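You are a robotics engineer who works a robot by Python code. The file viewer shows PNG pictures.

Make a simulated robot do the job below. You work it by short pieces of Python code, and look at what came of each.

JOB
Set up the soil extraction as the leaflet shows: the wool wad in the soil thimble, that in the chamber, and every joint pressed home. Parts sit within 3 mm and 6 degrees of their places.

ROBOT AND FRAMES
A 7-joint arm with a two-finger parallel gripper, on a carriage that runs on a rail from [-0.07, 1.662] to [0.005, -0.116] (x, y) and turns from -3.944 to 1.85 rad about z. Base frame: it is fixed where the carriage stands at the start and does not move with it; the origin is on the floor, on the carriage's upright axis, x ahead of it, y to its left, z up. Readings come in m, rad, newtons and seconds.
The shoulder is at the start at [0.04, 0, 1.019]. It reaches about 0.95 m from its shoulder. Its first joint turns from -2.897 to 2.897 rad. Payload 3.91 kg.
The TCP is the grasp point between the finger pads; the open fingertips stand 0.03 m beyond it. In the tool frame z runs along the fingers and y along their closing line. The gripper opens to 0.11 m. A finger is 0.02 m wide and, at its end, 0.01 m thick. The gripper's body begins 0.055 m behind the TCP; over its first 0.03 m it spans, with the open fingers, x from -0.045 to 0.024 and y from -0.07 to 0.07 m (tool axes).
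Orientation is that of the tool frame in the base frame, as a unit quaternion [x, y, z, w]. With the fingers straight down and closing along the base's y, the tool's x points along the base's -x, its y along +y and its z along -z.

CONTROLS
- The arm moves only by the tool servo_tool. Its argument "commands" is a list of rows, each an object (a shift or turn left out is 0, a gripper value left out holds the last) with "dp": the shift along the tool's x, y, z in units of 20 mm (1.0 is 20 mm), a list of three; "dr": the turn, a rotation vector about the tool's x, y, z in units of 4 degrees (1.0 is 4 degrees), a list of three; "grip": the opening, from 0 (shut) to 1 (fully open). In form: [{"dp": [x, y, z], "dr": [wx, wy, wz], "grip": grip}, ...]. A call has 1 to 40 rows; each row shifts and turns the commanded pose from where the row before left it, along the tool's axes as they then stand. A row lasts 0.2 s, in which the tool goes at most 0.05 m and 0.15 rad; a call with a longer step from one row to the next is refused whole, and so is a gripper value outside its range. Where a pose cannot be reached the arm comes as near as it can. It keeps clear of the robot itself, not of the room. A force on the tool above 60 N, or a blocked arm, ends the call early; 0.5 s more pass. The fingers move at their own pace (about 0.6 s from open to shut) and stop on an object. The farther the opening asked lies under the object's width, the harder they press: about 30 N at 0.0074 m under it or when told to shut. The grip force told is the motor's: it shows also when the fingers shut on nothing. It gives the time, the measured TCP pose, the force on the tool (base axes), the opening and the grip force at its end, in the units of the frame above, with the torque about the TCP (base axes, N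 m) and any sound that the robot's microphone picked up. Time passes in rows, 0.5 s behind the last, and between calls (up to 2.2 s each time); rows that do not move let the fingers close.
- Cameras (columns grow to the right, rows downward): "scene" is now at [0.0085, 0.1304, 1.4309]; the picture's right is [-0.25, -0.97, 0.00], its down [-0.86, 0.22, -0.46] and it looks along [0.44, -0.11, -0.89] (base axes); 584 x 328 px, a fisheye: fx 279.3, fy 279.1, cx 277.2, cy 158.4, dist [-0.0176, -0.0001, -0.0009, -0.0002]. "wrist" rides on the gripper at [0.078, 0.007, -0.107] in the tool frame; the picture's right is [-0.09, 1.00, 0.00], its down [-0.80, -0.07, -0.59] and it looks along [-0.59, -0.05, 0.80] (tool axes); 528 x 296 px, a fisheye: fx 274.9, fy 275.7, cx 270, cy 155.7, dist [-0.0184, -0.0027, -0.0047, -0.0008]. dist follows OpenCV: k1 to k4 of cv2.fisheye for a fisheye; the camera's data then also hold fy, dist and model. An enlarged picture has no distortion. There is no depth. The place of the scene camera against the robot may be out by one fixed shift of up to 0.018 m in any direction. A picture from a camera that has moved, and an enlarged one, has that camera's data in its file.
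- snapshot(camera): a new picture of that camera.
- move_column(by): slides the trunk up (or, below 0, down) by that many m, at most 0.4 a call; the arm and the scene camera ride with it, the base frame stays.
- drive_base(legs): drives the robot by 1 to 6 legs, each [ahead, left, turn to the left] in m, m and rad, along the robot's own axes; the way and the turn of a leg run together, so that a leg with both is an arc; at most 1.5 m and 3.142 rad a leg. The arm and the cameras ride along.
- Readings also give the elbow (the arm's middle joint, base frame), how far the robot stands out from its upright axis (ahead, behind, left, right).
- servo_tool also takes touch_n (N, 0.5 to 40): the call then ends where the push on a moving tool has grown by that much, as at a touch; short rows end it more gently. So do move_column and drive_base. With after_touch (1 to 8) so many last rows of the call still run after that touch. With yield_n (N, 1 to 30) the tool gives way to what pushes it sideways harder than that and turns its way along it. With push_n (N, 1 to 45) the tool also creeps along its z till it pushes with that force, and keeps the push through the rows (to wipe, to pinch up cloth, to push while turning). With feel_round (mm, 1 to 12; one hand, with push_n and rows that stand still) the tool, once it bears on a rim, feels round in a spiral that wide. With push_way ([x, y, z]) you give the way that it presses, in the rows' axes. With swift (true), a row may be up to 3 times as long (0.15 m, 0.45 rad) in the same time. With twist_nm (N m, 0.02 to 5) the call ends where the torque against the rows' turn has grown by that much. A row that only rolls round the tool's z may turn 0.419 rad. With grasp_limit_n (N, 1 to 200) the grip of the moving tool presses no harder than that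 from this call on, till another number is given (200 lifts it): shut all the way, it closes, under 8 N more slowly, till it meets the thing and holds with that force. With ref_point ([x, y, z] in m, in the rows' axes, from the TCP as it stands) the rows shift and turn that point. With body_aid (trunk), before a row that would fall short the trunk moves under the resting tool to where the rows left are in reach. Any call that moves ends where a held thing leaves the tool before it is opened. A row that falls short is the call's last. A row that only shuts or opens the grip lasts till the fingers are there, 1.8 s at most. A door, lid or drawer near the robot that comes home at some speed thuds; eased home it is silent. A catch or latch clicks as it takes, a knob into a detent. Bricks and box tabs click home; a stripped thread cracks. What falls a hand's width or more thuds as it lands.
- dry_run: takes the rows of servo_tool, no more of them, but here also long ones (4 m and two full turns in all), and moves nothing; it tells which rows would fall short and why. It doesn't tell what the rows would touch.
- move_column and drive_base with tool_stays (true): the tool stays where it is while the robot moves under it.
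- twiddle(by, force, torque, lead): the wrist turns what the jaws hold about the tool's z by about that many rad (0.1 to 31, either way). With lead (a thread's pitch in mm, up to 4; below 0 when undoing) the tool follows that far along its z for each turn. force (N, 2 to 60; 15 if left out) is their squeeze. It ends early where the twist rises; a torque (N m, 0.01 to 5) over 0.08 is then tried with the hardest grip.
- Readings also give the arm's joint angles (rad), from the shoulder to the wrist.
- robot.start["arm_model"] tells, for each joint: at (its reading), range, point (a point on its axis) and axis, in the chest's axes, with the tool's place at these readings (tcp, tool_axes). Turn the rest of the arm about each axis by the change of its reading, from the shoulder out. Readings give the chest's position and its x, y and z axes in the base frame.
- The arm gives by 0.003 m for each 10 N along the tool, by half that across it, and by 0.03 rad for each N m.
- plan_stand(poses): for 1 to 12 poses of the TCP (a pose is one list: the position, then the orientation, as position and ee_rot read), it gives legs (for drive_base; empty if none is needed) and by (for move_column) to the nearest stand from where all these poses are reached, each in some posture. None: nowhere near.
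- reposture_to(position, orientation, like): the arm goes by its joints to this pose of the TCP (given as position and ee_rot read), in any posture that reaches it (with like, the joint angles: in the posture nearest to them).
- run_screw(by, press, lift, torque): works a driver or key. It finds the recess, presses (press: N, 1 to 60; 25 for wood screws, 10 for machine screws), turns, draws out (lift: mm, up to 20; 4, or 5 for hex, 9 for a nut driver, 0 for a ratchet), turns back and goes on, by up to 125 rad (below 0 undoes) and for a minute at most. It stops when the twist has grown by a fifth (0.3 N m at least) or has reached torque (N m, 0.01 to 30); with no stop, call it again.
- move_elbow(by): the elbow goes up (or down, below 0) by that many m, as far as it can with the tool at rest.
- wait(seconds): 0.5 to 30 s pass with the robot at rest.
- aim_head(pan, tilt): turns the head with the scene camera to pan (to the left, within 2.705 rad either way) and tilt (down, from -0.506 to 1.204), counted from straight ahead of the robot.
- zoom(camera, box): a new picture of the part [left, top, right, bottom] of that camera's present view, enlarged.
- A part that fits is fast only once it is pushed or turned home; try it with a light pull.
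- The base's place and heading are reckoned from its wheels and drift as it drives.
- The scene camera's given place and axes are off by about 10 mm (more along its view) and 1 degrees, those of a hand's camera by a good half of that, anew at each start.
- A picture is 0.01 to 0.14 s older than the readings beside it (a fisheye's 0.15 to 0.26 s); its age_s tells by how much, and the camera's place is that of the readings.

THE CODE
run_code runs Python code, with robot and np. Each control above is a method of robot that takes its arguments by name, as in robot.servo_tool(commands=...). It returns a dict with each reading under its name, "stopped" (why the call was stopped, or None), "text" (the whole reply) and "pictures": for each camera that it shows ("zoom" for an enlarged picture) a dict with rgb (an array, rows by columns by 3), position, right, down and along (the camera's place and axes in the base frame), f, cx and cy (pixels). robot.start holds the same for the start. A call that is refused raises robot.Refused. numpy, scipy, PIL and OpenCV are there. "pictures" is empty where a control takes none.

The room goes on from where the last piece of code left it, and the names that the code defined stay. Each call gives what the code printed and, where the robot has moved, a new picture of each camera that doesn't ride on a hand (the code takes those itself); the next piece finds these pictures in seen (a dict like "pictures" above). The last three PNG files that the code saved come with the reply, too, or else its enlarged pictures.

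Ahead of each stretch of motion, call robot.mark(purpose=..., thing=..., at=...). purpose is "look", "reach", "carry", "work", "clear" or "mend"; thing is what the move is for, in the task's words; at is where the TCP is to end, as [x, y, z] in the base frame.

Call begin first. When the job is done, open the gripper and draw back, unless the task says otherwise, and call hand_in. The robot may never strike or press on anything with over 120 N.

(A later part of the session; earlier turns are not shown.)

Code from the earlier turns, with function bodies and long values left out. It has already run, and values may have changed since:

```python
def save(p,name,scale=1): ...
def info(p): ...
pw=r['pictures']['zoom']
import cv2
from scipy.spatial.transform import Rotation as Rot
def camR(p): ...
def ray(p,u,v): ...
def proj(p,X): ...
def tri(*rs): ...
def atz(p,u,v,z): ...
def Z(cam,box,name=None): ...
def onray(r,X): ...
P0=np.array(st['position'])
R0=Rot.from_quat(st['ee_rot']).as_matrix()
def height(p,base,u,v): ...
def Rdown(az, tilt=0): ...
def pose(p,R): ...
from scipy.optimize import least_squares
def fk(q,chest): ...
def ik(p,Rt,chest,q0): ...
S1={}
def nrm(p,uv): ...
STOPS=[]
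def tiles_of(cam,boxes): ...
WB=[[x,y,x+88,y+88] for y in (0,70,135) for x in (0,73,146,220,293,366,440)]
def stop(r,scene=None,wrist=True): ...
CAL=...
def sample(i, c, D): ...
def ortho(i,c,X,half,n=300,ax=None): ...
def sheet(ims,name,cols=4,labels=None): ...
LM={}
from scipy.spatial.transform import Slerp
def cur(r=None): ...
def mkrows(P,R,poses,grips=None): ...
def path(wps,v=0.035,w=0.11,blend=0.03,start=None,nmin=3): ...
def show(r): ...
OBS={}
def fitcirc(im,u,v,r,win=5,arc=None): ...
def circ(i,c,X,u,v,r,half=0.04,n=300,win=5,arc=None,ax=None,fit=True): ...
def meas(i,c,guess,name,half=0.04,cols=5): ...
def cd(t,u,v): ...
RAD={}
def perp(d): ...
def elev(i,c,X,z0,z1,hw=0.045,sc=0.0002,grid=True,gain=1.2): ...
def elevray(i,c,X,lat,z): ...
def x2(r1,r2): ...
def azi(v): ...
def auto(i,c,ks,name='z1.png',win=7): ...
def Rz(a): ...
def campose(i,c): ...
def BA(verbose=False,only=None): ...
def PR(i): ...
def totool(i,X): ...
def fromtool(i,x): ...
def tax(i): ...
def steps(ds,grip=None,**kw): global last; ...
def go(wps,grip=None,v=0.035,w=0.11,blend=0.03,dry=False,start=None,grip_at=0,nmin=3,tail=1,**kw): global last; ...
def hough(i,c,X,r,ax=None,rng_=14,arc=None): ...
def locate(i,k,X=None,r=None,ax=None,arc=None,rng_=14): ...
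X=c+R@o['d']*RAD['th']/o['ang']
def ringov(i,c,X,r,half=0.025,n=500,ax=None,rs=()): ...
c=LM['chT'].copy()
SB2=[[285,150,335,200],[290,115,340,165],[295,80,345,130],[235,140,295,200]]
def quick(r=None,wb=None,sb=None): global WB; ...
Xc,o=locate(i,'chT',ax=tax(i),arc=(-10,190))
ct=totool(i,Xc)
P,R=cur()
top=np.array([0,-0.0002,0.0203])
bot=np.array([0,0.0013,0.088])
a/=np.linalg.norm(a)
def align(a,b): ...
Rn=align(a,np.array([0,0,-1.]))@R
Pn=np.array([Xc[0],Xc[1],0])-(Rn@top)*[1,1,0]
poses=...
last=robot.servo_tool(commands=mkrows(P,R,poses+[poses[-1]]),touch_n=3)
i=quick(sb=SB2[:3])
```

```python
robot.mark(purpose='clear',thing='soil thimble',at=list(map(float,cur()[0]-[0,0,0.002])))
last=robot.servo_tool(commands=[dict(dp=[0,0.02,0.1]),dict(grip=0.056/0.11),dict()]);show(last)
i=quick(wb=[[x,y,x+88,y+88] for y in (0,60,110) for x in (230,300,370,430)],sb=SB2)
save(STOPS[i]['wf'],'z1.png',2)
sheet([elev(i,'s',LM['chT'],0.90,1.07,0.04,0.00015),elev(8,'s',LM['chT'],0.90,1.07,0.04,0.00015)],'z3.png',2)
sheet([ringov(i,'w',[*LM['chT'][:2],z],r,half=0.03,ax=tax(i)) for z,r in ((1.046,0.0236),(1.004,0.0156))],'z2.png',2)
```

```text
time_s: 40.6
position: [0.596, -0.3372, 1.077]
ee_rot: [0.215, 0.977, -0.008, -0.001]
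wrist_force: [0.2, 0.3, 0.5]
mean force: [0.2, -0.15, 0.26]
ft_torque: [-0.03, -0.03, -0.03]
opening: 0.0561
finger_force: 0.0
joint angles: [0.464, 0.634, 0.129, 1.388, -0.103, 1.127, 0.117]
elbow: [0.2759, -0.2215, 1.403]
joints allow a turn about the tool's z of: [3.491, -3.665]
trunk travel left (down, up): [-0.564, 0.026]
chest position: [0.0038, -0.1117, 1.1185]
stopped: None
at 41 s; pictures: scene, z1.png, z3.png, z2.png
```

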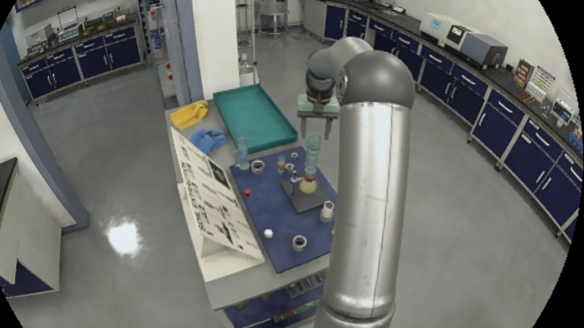

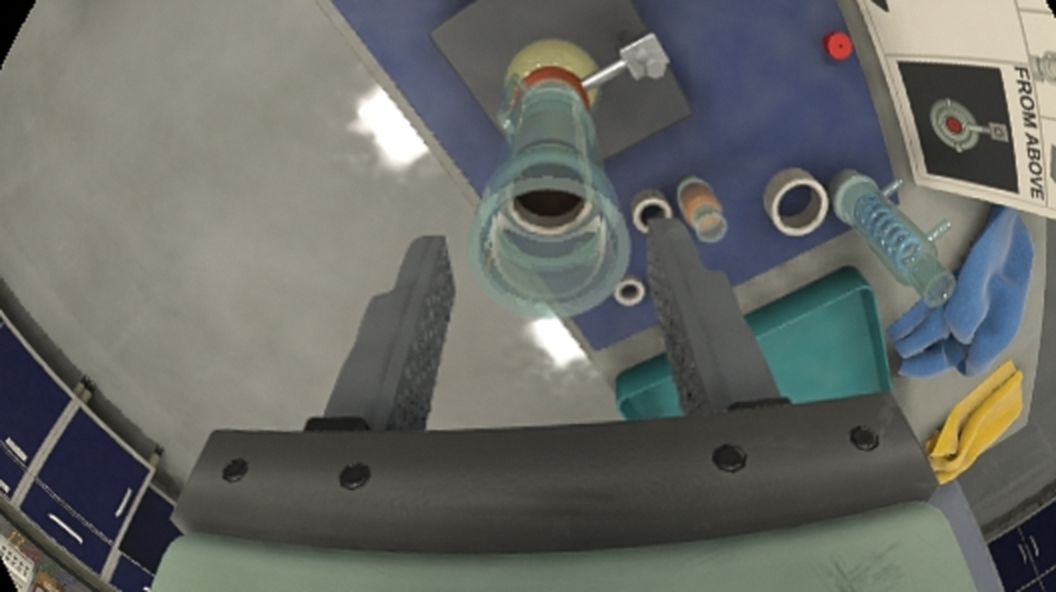

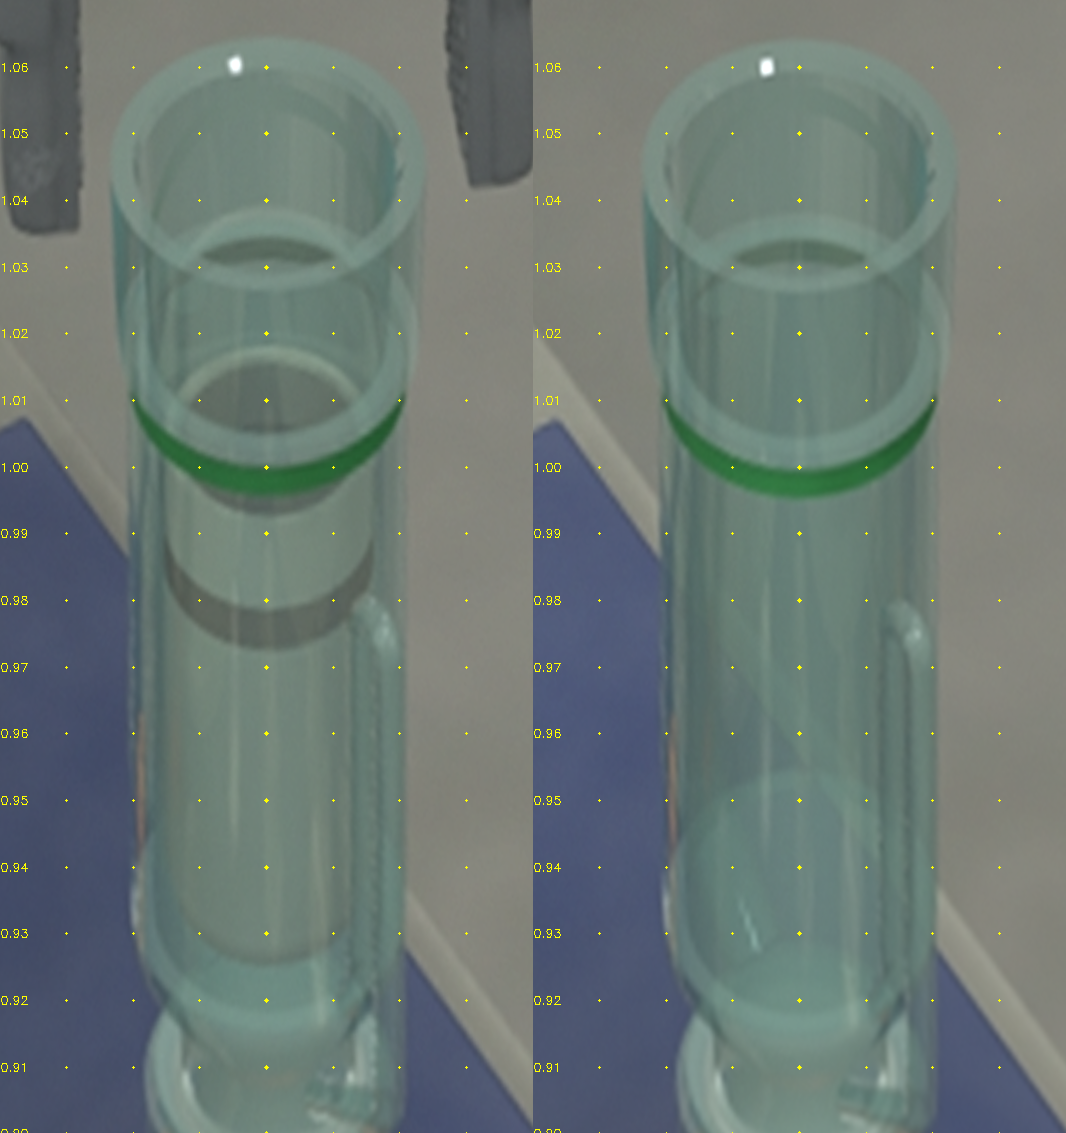

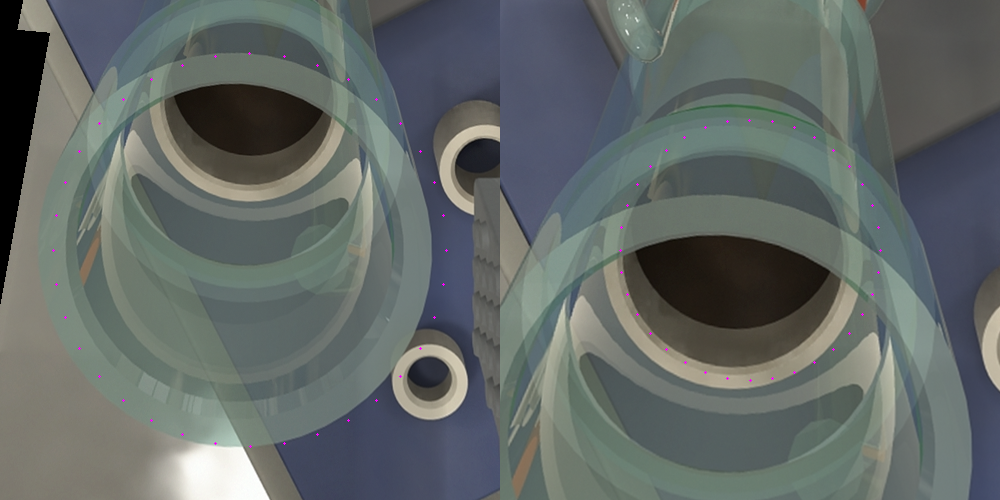

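```python
i=15
OBS.pop((9,'w','et'),None)
LM['thT']=np.array([*LM['chT'][:2],1.005]);RAD['thT']=0.0156
auto(i,'w',['chT','rC','rE','stp','rod','co','dr'],'z1.png')
auto(i,'s',['chT','rC','rD','rE','stp','rod','dr'],'z2.png')
for j in (1,2,3,5,8): STOPS[j]['loose']=True
STOPS[8]['P']=STOPS[8]['P']+[0,0,0.004]
STOPS[1]['R']=Rot.from_rotvec([0,0,-0.005]).as_matrix()@STOPS[1]['R'];STOPS[2]['R']=Rot.from_rotvec([0,0,-0.007]).as_matrix()@STOPS[2]['R']
BA()
X=np.array([*LM['chT'][:2],1.005])
ow=hough(i,'w',X,0.0156,tax(i),6,(175,365));os_=hough(i,'s',X,0.0156,tax(i),6,(215,325))
print(ow['X'],ow['r'],ow['e'],os_['X'],os_['r'],os_['e'],LM['chT'])
sheet([ow['im'],os_['im']],'z3.png',2)
def cray(i,c,t,u,v):
    o,R=campose(i,c);d=camR(t).T@ray(t,u,v)[1];return o,R@d
print('BL',tri(cray(0,'s',S1['leaf'],483,530),cray(1,'w',STOPS[1]['wf'],386,44),cray(2,'w',STOPS[2]['wf'],422.5,50)))
print('TL',tri(cray(0,'s',S1['leaf'],239,427),(P0+R0@CAL['wt'],R0@CAL['wR']@cd(pw,452,242))))
```

```text
chT [-0.7123 -1.7366  0.    ] 23.69 0.01 0.98
rC [-0.2915 -1.3013  0.    ] 25.02 0.21 1.0
rE [-0.3223 -1.6184  0.    ] 12.75 0.01 1.0
stp [-0.4898 -1.1113  0.    ] 1.43 0.03 1.0
rod [-0.8072 -1.2599  0.    ] 4.72 0.46 0.95
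co [-0.1576 -1.1591  0.    ] 13.67 0.01 0.99
dr [-0.3984 -1.4862  0.    ] 11.12 0.01 0.98
chT [ 0.2164 -0.4017  0.    ] 23.64 0.26 1.0
rC [ 0.2779 -0.3038  0.    ] 25.03 0.3 1.0
rD [ 0.2773 -0.2859  0.    ] 15.19 0.27 1.0
rE [ 0.3173 -0.3541  0.    ] 12.77 0.27 1.0
stp [ 0.1841 -0.2462  0.    ] 1.32 0.24 1.0
rod [ 0.1483 -0.1912  0.    ] 4.94 0.54 0.95
dr [ 0.2624 -0.3363  0.    ] 11.05 0.26 0.98
cost 20.080779458871678 
cal [  1.7  -0.1   0.6   4.2   7.1   2.6   9.2   0.6   3.6 -19.9 -12.8  -4.5
  -0.3   0.3  -0. ] 
pose [2, 3, 5, 7, 8, 15] [[-0.9 -0.5  0.3 -0.4  0.3 -2.5 -0.  -0.   0. ]
 [ 0.8 -0.7  0.3 -1.2  2.  -0.6 -0.  -0.   0. ]
 [ 0.5  0.6 -0.5 -0.1 -1.4  1.4 -0.3 -0.5 -0.2]
 [ 0.1  0.4  0.2  1.   1.3 -0.2 -0.  -0.   0. ]
 [ 0.3 -0.2  0.8  1.5  0.6  0.5 -0.3 -0.5 -0.2]
 [ 0.8  1.1 -0.3 -0.5  0.6 -0.5 -0.1 -0.3 -0.1]]
ch [ 0.5911 -0.1705  0.9536  0.0236] [0.7 0.6 1.4]
chT [ 0.5958 -0.3361  1.0465  0.0236] [0.8 0.5 1.5]
co [ 0.7858 -0.1586  0.9423  0.0136] [1.2 0.9 1.5]
dr [ 0.7204 -0.285   0.8673  0.0111] [1.  0.7 1.6]
et [ 0.4758 -0.3514  0.8573  0.0156] [0.7 0.5 1.5]
fl [ 0.5958 -0.3362  0.9098  0.0185] [0.7 0.5 1.5]
rA [ 0.3955 -0.3547  0.8113  0.0216] [0.7 0.6 1.7]
rB [ 0.4102 -0.2234  0.8151  0.0203] [0.7 0.6 1.6]
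rC [ 0.7715 -0.2086  0.8109  0.0249] [1.2 0.9 1.8]
rD [ 0.7257 -0.321   0.8072  0.0151] [1.3 0.8 2.1]
rE [ 0.7878 -0.3687  0.7973  0.0127] [1.7 0.9 2.4]
rod [ 0.5931 -0.2779  0.9241  0.0048] [0.7 0.5 1.5]
stp [ 0.6609 -0.1337  0.81    0.0014] [0.9 0.8 1.7]
th [ 0.4267 -0.4347  0.8578  0.0155] [0.8 0.6 1.6]
wad [ 0.4784 -0.1462  0.8101  0.0101] [0.7 0.7 1.6]
[ 0.5966 -0.3367  1.005 ] 0.015461356424550514 0.05052729214629181 [ 0.5963 -0.3363  1.005 ] 0.015504807035456442 0.19444359319228965 [ 0.5958 -0.3361  1.0465]
BL (array([ 0.3977, -0.1076,  0.7841]), [0.0011784429944480838, 0.0009792681782158003, 0.0010245402403420473])
TL (array([0.3895, 0.0426, 1.0429]), [1.1153905171035161e-05, 1.616145448072218e-05])
at 41 s; pictures: z1.png, z2.png, z3.png
```

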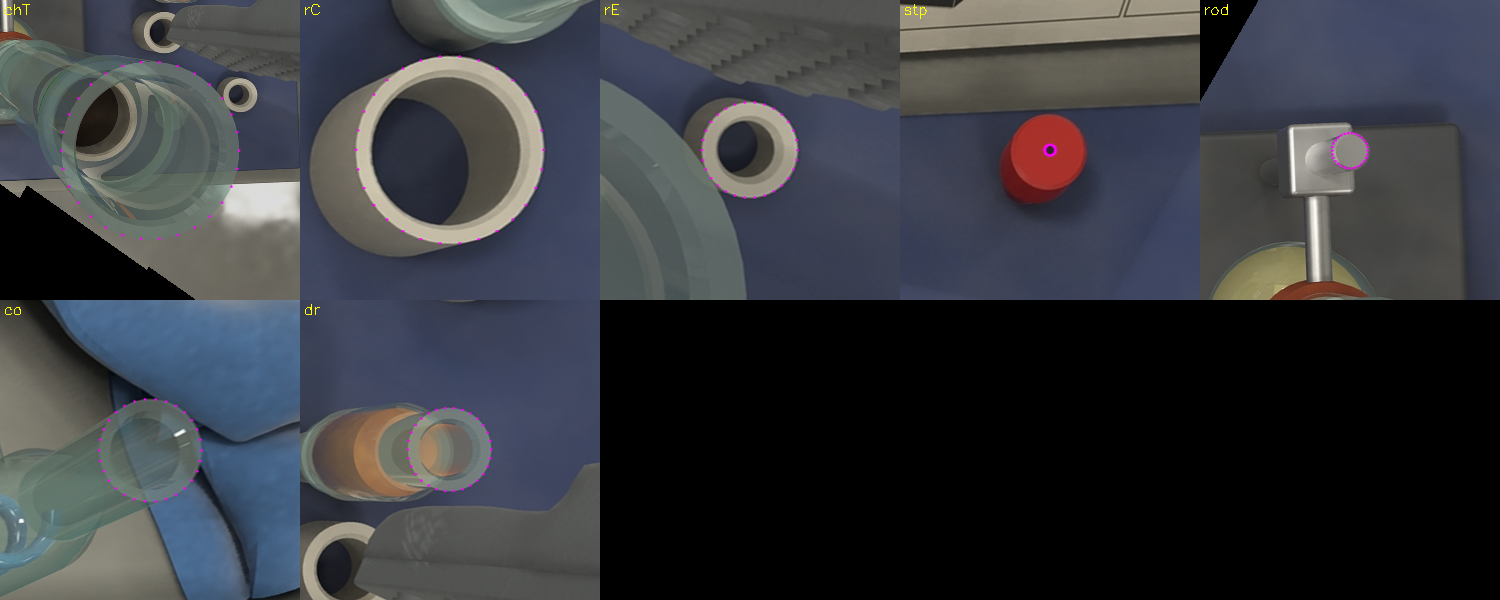

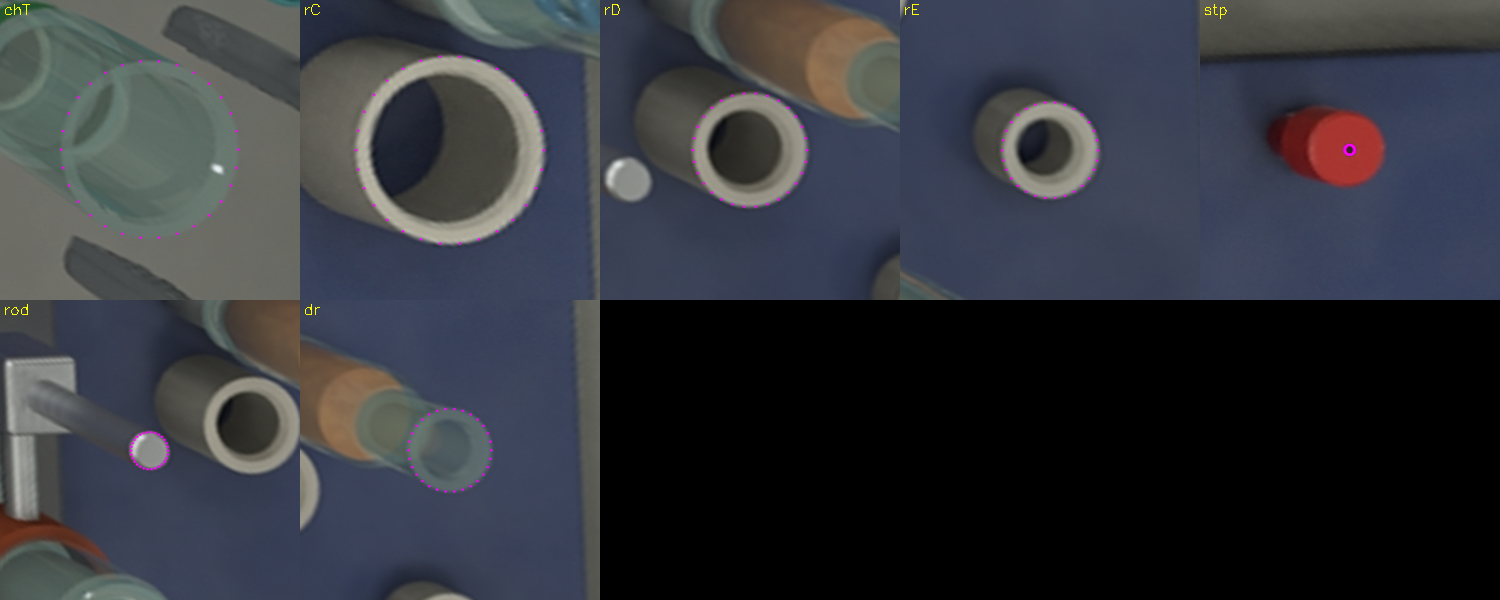

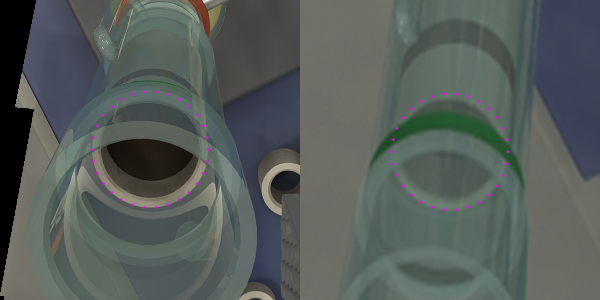

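```python
THOFF=np.array([0.0009,-0.0006,0])
wd=LM['wad'].copy()
robot.mark(purpose='reach',thing='wool wad',at=[float(wd[0]),float(wd[1]),0.825])
P,R=cur()
go([(P+[0,0,0.035],R),([0.51,-0.21,1.06],Rdown(15)),([wd[0],wd[1]-0.003,0.92],Rdown(50)),([wd[0],wd[1],0.854],Rdown(50))],blend=0.022,v=0.035)
i=quick(sb=[[245,205,295,255]])
save(STOPS[i]['wf'],'z1.png',2);save(STOPS[i]['s'][0],'z2.png')
X,o=locate(i,'wad',rng_=25);print(X,o['X'],totool(i,X),totool(i,o['X']),o['e']);sheet([o['im']],'z3.png',1)
```

```text
time_s: 44.6
position: [0.4791, -0.1473, 0.8548]
ee_rot: [-0.419, 0.908, 0.001, -0.002]
wrist_force: [0.2, 0.4, -0.1]
ft_torque: [0.02, -0.01, 0.01]
opening: 0.0561
finger_force: 0.1
joint angles: [0.291, 0.726, 0.251, 2.077, -0.445, 0.398, -0.55]
elbow: [0.3155, -0.1841, 1.3799]
joints allow a turn about the tool's z of: [4.887, -3.142]
trunk travel left (down, up): [-0.564, 0.026]
chest position: [0.0038, -0.1117, 1.1185]
stopped: None
err mm [ 0.7239 -1.1194  0.8   ] deg [ 0.007   0.2561 -0.4577]
[ 0.4787 -0.1479  0.8118] [ 0.4794 -0.1473  0.8101] [ 0.0006 -0.0003  0.043 ] [-0.0003 -0.0003  0.0447] 0.48083971742035203
at 45 s; pictures: scene, z1.png, z2.png, z3.png
```

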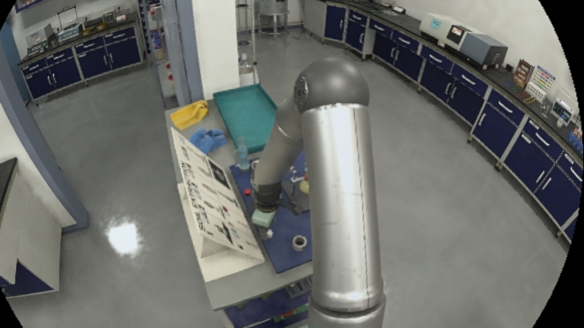

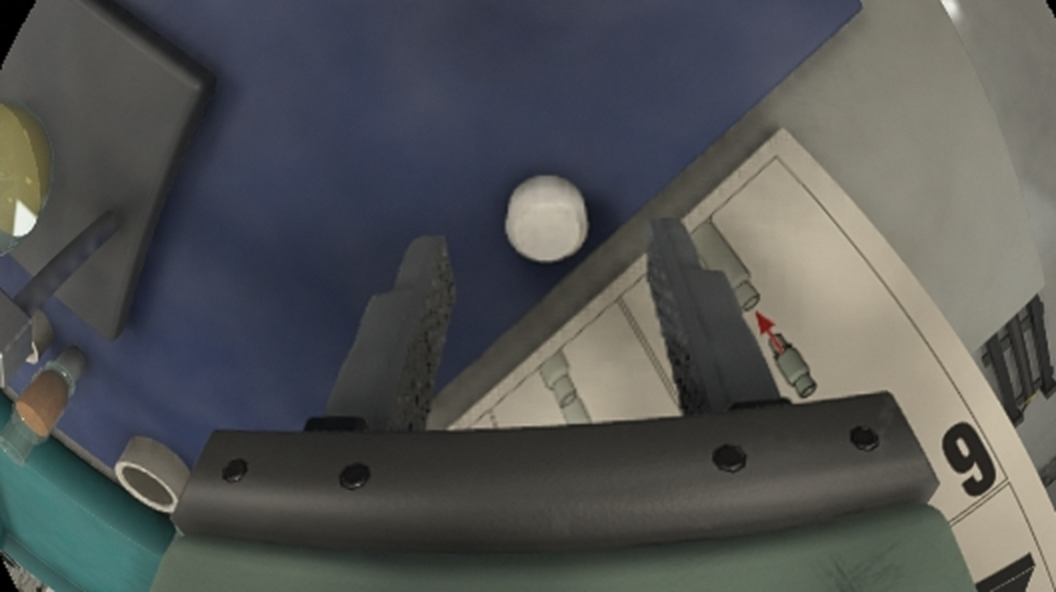

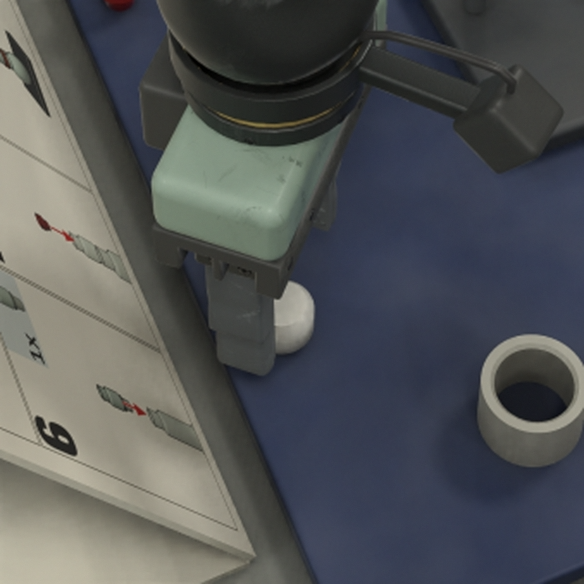

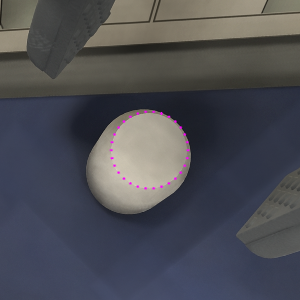

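```python
steps([[0,0,-0.005]]*5+[[0,0,-0.003],[0,0,0]],touch_n=3)
i=quick(wb=[[230,90,318,178]])
X,o=locate(i,'wad',X=[0.479,-0.1475,0.8101],rng_=25);d=totool(i,o['X']);print(totool(i,X),d,o['e']);ims=[o['im']]
if abs(d[0])<0.003 and abs(d[1])<0.002:
    last=robot.servo_tool(commands=[dict(dp=[0,d[1]/0.02,0],grip=0.033/0.11),dict(grip=0.0)],grasp_limit_n=5); show(last)
    i=quick(wb=[[230,90,318,178]])
save(STOPS[i]['wf'],'z1.png',2)
sheet([ringov(i,'w',fromtool(i,[0,0,0.0165]),0.0101,ax=tax(i))],'z2.png',1)
```

```text
time_s: 46.3
position: [0.478, -0.1469, 0.8261]
ee_rot: [-0.419, 0.908, 0.002, -0.004]
wrist_force: [0.0, -0.1, -0.1]
ft_torque: [-0.02, 0.01, 0.0]
opening: 0.0561
finger_force: 0.0
joint angles: [0.258, 0.791, 0.209, 2.063, -0.468, 0.34, -0.529]
elbow: [0.3332, -0.1833, 1.3584]
joints allow a turn about the tool's z of: [5.061, -3.142]
trunk travel left (down, up): [-0.564, 0.026]
chest position: [0.0037, -0.1117, 1.1185]
stopped: None
moved [ -1.1   0.4 -28.7]
[-0.0007 -0.0004  0.0149] [-0.0014 -0.0004  0.016 ] 0.24960634224123268
time_s: 48.9
position: [0.4784, -0.1464, 0.8254]
ee_rot: [-0.423, 0.906, 0.001, -0.003]
wrist_force: [-1.3, 0.6, -0.9]
ft_torque: [0.01, 0.0, -0.02]
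opening: 0.025
finger_force: 5.3
joint angles: [0.26, 0.792, 0.213, 2.059, -0.469, 0.342, -0.534]
elbow: [0.3322, -0.1815, 1.3576]
joints allow a turn about the tool's z of: [4.887, -3.142]
trunk travel left (down, up): [-0.564, 0.026]
chest position: [0.0037, -0.1117, 1.1185]
stopped: None
at 49 s; pictures: scene, z1.png, z2.png
```

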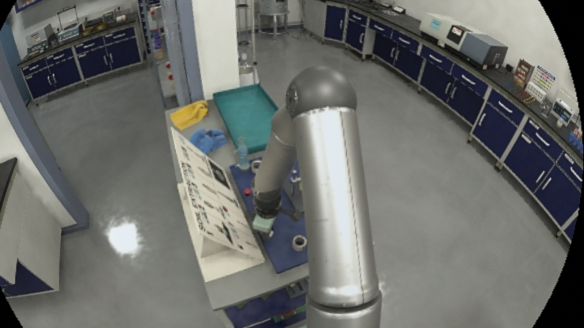

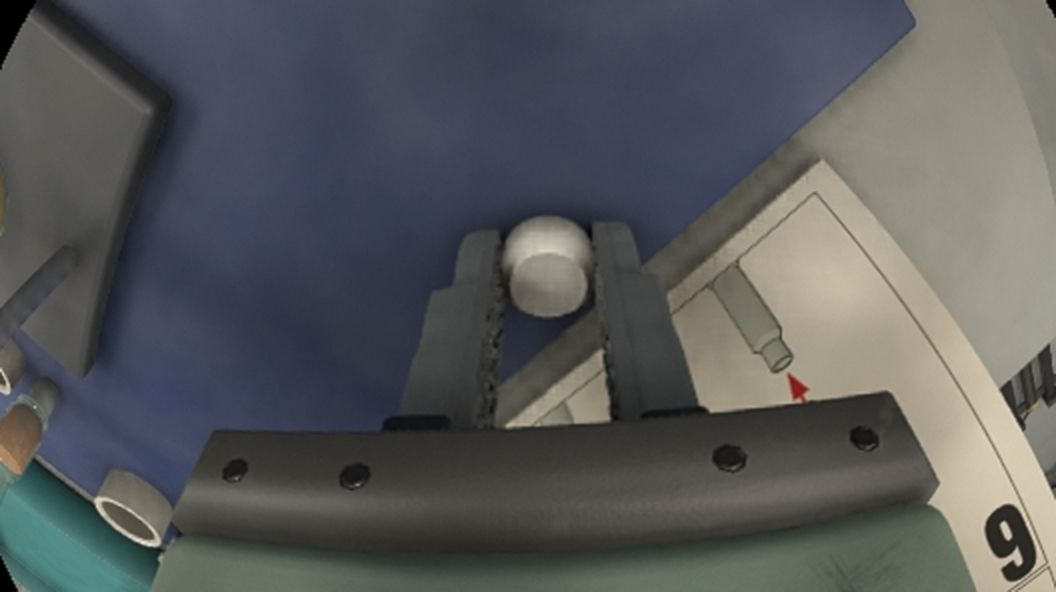

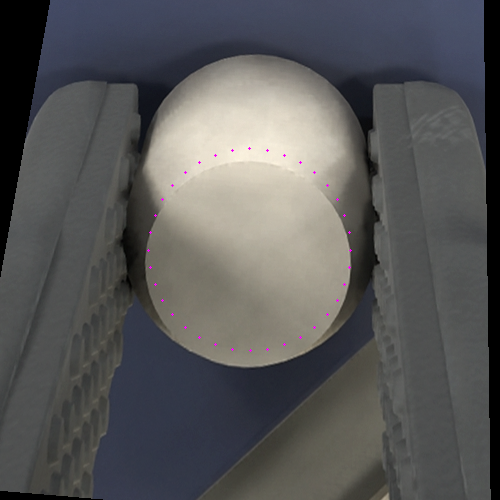

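```python
c=LM['chT']+THOFF
robot.mark(purpose='carry',thing='wool wad',at=[float(c[0]),float(c[1]),1.078])
P,R=cur()
go([(P+[0,-0.003,0.07],R),([0.53,-0.25,1.115],Rdown(10)),([c[0],c[1],1.125],Rdown(-10)),([c[0]-0.001,c[1]-0.0005,1.087],Rdown(-10))],blend=0.025,v=0.035,tail=2)
i=quick(wb=[[x,y,x+88,y+88] for y in (0,50,90) for x in (230,300,370,430)],sb=SB2)
save(STOPS[i]['wf'],'z1.png',2)
Xw,ow=locate(i,'wad',X=fromtool(i,[-0.0005,0,0.015]),ax=tax(i));Xc,oc=locate(i,'chT',ax=tax(i),arc=(10,170))
print('wad',Xw,totool(i,Xw),ow['e'],'ch',Xc,totool(i,Xc),oc['e'])
sheet([ow['im'],oc['im']],'z2.png',2)
sheet([elev(i,'s',LM['chT'],0.96,1.10,0.04,0.00015)],'z3.png',1)
```

```text
time_s: 52.8
position: [0.5948, -0.3363, 1.086]
ee_rot: [0.087, 0.996, 0.001, 0.003]
wrist_force: [-0.5, 0.0, -0.4]
mean force: [-0.28, -0.18, -0.05]
ft_torque: [0.01, -0.01, 0.02]
opening: 0.025
finger_force: 4.8
joint angles: [0.503, 0.623, 0.178, 1.384, -0.11, 1.138, -0.138]
elbow: [0.2689, -0.2275, 1.4097]
joints allow a turn about the tool's z of: [3.84, -3.316]
trunk travel left (down, up): [-0.564, 0.026]
chest position: [0.0038, -0.1117, 1.1192]
stopped: None
err mm [-0.8864  0.9217 -1.    ] deg [ 0.0842 -0.3525  0.0158]
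wad [ 0.595  -0.3364  1.0715] [-0.0002 -0.0001  0.0145] 0.20388263696418107 ch [ 0.5952 -0.3361  1.0469] [-0.0001  0.0001  0.0391] 0.208830061358654
at 53 s; pictures: scene, z1.png, z2.png, z3.png
```

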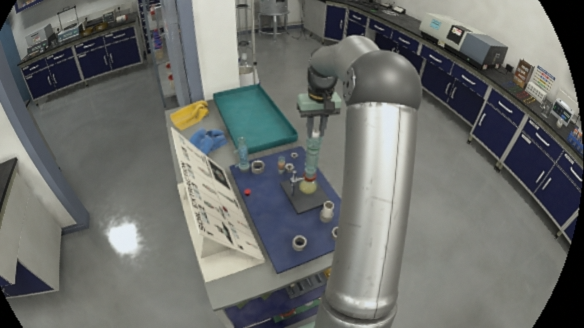

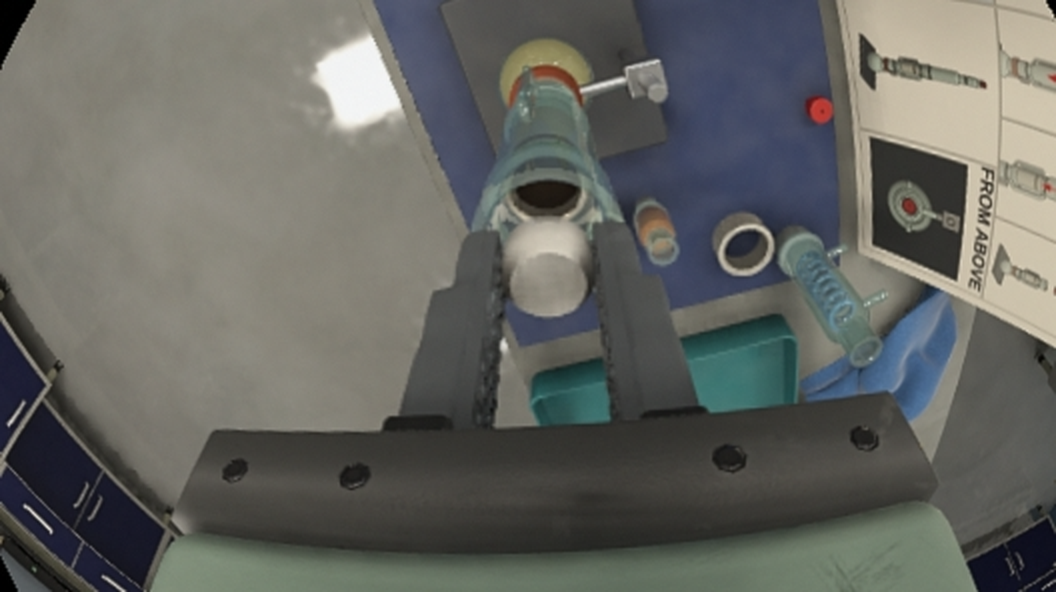

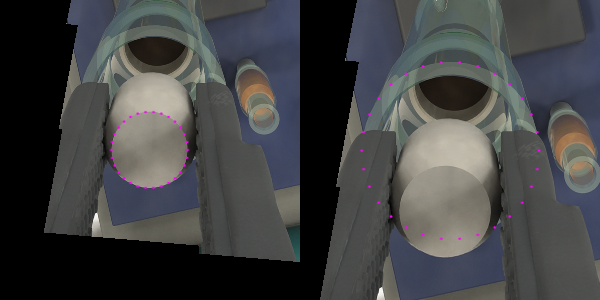

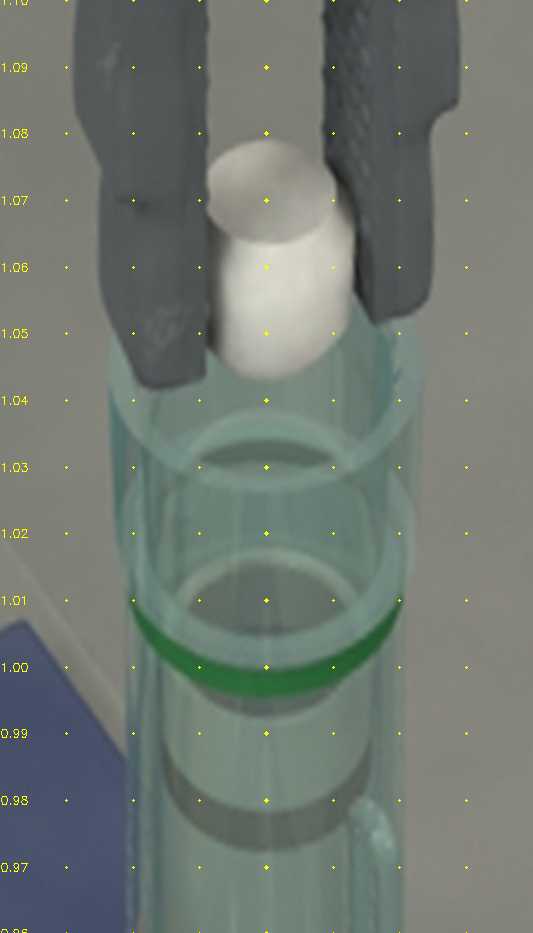

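```python
steps([[0.0006,-0.0002,-0.004],[0.0005,-0.0001,-0.003],[0,0,0],[0,0,0]],touch_n=3)
i=quick(wb=[[x,y,x+88,y+88] for y in (0,50,90) for x in (230,300,370,430)],sb=SB2)
Xw,ow=locate(i,'wad',X=fromtool(i,[-0.0005,0,0.015]),ax=tax(i));Xc,oc=locate(i,'chT',ax=tax(i),arc=(20,160))
print('wad',Xw,totool(i,Xw),ow['e'],'ch',Xc,totool(i,Xc),oc['e'],oc['X'])
auto(i,'w',['rC','stp','rod','co','dr'],'z1.png');OBS[(i,'w','chT')]=oc
BA(only=['chT']);print(fromtool(i,[-0.0002,-0.0001,0.0145]),LM['chT']+THOFF)
sheet([ow['im'],oc['im']],'z2.png',2)
sheet([elev(i,'s',LM['chT'],0.96,1.10,0.04,0.00015)],'z3.png',1)
```

```text
time_s: 53.8
position: [0.5957, -0.3371, 1.0824]
ee_rot: [0.087, 0.996, 0.001, 0.003]
wrist_force: [0.1, -0.3, -0.5]
mean force: [0.0, 0.29, 0.33]
ft_torque: [0.02, 0.02, 0.04]
opening: 0.025
finger_force: 4.8
joint angles: [0.503, 0.632, 0.176, 1.386, -0.112, 1.131, -0.138]
elbow: [0.2708, -0.2288, 1.4051]
joints allow a turn about the tool's z of: [3.84, -3.316]
trunk travel left (down, up): [-0.564, 0.026]
chest position: [0.0038, -0.1117, 1.1192]
stopped: None
moved [ 0.9 -0.8 -3.6]
wad [ 0.596  -0.3372  1.0678] [-0.0002 -0.0001  0.0146] 0.20010544127489638 ch [ 0.5952 -0.3357  1.0485] [0.001  0.0012 0.0339] 0.02629177009741568 [ 0.5963 -0.3359  1.0465]
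rC [0.7218 1.0446 0.    ] 25.02 0.05 1.0
stp [0.2525 1.3032 0.    ] 1.42 0.04 1.0
rod [-0.0317  0.6597  0.    ] 4.84 0.44 0.92
co [1.1233 1.5431 0.    ] 13.66 0.13 0.98
dr [0.5678 0.6795 0.    ] 11.12 0.03 0.99
cost 21.9472907252764 
cal [  1.7  -0.1   0.6   4.4   7.    2.6   9.    0.8   3.7 -20.  -13.   -4.5
  -0.3   0.3  -0. ] 
pose [3, 5, 7, 8, 15, 20] [[ 0.8 -0.7  0.4 -1.4  1.9 -0.5 -0.  -0.   0. ]
 [ 0.4  0.7 -0.4 -0.1 -1.8  1.4 -0.3 -0.5 -0.2]
 [ 0.   0.4  0.5  0.8  1.2 -0.2  0.  -0.   0. ]
 [ 0.2 -0.2  0.9  1.6  0.3  0.6 -0.3 -0.5 -0.2]
 [ 0.7  1.2  0.1 -0.7  0.7 -0.4 -0.2 -0.3 -0.1]
 [ 0.4 -0.3 -1.3 -0.2  0.2 -0.4  0.  -0.   0. ]]
chT [ 0.5959 -0.3361  1.0465  0.0237] [0.8 0.5 1.5]
[ 0.5964 -0.3376  1.0666] [ 0.5968 -0.3367  1.0465]
at 54 s; pictures: scene, z1.png, z2.png, z3.png
```

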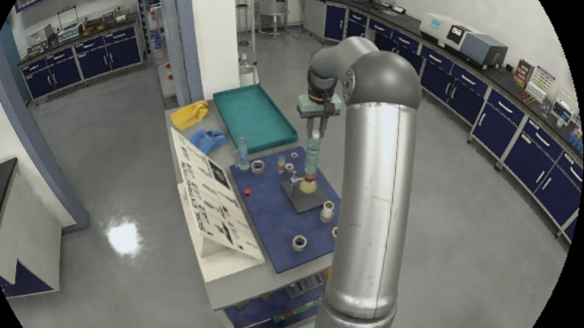

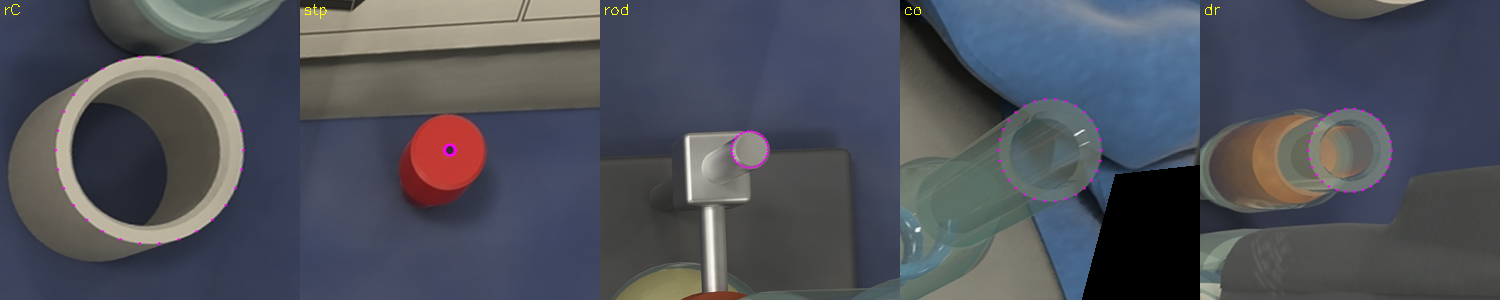

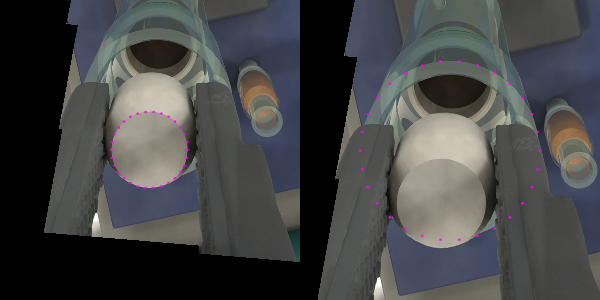

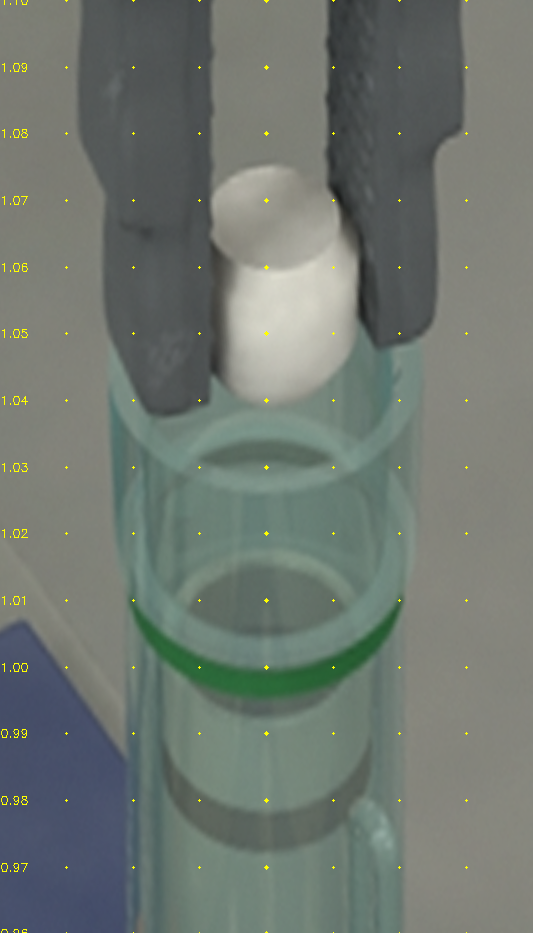

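```python
def pnp(i,ks,extra={},name='z1.png'):
    # refine only this stop's hand pose from still landmarks
    obs={k:hough(i,'w',LM[k],RAD[k]) for k in ks};obs.update(extra);s=STOPS[i]
    def f(x):
        P=s['P']+x[:3];R=Rot.from_rotvec(x[3:]).as_matrix()@s['R'];res=[x[:3]/0.002,x[3:]/0.004]
        for k,o in obs.items():
            d=(R@CAL['wR']).T@(LM[k]-P-R@CAL['wt']);D=np.linalg.norm(d);res+=[perp(o['d'])@d/D/0.0005,[(RAD[k]/D-o['ang'])/0.0005]]
        return np.concatenate(res)
    r=least_squares(f,np.zeros(6),x_scale=0.001,loss='soft_l1');s['Pc']=s['P']+r.x[:3];s['Rc']=Rot.from_rotvec(r.x[3:]).as_matrix()@s['R']
    print('pnp',np.round(r.x*1000,1),'max res',np.abs(r.fun[6:]).max().round(1))
    if name: sheet([o['im'] for o in obs.values()],name,min(6,len(obs)),list(obs))
steps([[0.0002,0.0009,-0.0028],[0,0,0],[0,0,0]],touch_n=3)
i=quick(wb=[[x,y,x+88,y+88] for y in (0,50,90) for x in (230,300,370,430)],sb=SB2[1:2])
Xc,oc=locate(i,'chT',ax=tax(i),arc=(20,160))
pnp(i,['rC','stp','rod','co','dr'],{'chT':oc},None)
print(fromtool(i,[-0.0002,-0.0001,0.0145]),LM['chT']+THOFF)
sheet([elev(i,'s',LM['chT'],0.96,1.10,0.04,0.00015)],'z3.png',1)
```

```text
time_s: 54.6
position: [0.5954, -0.3362, 1.0791]
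ee_rot: [0.087, 0.996, 0.001, 0.003]
wrist_force: [-1.2, -0.2, 0.1]
mean force: [-0.26, -0.36, -0.28]
ft_torque: [-0.02, 0.01, 0.01]
opening: 0.025
finger_force: 4.9
joint angles: [0.501, 0.63, 0.176, 1.395, -0.112, 1.122, -0.136]
elbow: [0.2695, -0.2246, 1.4037]
joints allow a turn about the tool's z of: [3.84, -3.316]
trunk travel left (down, up): [-0.564, 0.026]
chest position: [0.0037, -0.1117, 1.1192]
stopped: None
moved [-0.3  0.9 -3.3]
pnp [ 0.1  0.3 -0.2  0.  -0.2 -0.2] max res 0.6
[ 0.5958 -0.336   1.0644] [ 0.5968 -0.3367  1.0465]
at 55 s; pictures: scene, z3.png
```

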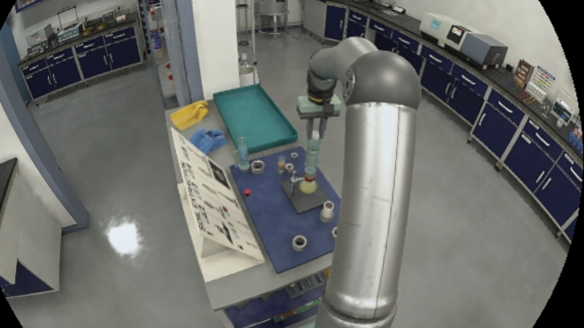

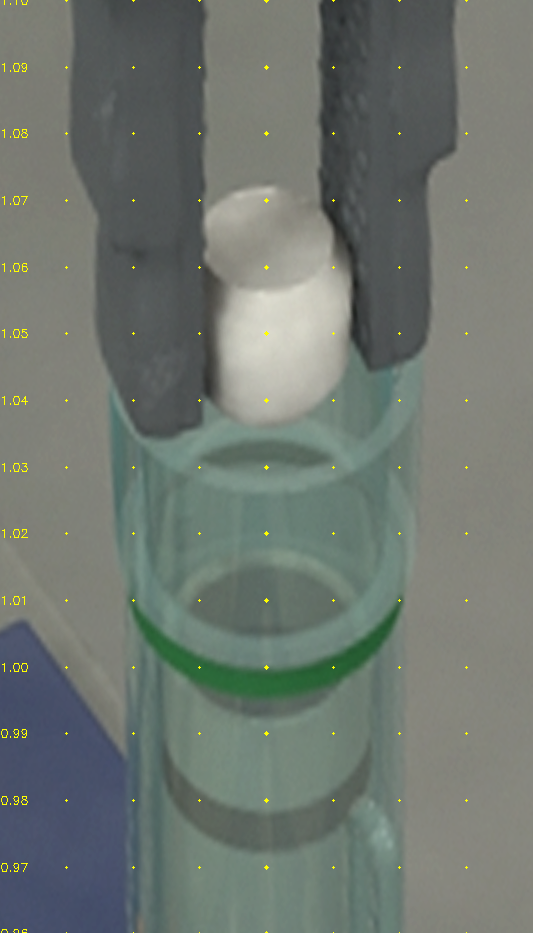

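```python
P,R=cur()
robot.mark(purpose='clear',thing='wool wad',at=list(map(float,P)))
last=robot.servo_tool(commands=[dict(dp=(R.T@np.array([0.0006,-0.0003,0])/0.02).tolist()),dict(),dict(),dict(grip=0.056/0.11),dict()],grasp_limit_n=200);show(last)
i=quick(wb=[[x,y,x+88,y+88] for y in (0,50,90) for x in (230,300,370,430)],sb=SB2)
save(Z('wrist',[228,65,322,160]),'z1.png',2)
pnp(i,['rC','stp','rod','co','dr','chT'],{},None)
sheet([elev(i,'s',LM['chT'],0.91,1.07,0.04,0.00015)],'z3.png',1)
sheet([ringov(i,'w',[*(LM['chT']+THOFF)[:2],1.016],0.0101,ax=tax(i)),ringov(i,'s',[*(LM['chT']+THOFF)[:2],1.016],0.0101,ax=tax(i))],'z2.png',2)
```

```text
time_s: 55.9
position: [0.5961, -0.3368, 1.079]
ee_rot: [0.087, 0.996, 0.001, 0.003]
wrist_force: [-0.2, -0.2, 0.0]
mean force: [-0.02, 0.13, -0.1]
ft_torque: [-0.03, -0.02, 0.01]
opening: 0.0559
finger_force: 0.1
joint angles: [0.503, 0.632, 0.176, 1.393, -0.112, 1.122, -0.136]
elbow: [0.2704, -0.2291, 1.4042]
joints allow a turn about the tool's z of: [3.84, -3.316]
trunk travel left (down, up): [-0.564, 0.026]
chest position: [0.0037, -0.1117, 1.1192]
stopped: None
pnp [-0.4  0.8 -0.  -1.  -0.   0.3] max res 17.1
at 56 s; pictures: scene, z1.png, z3.png, z2.png
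```

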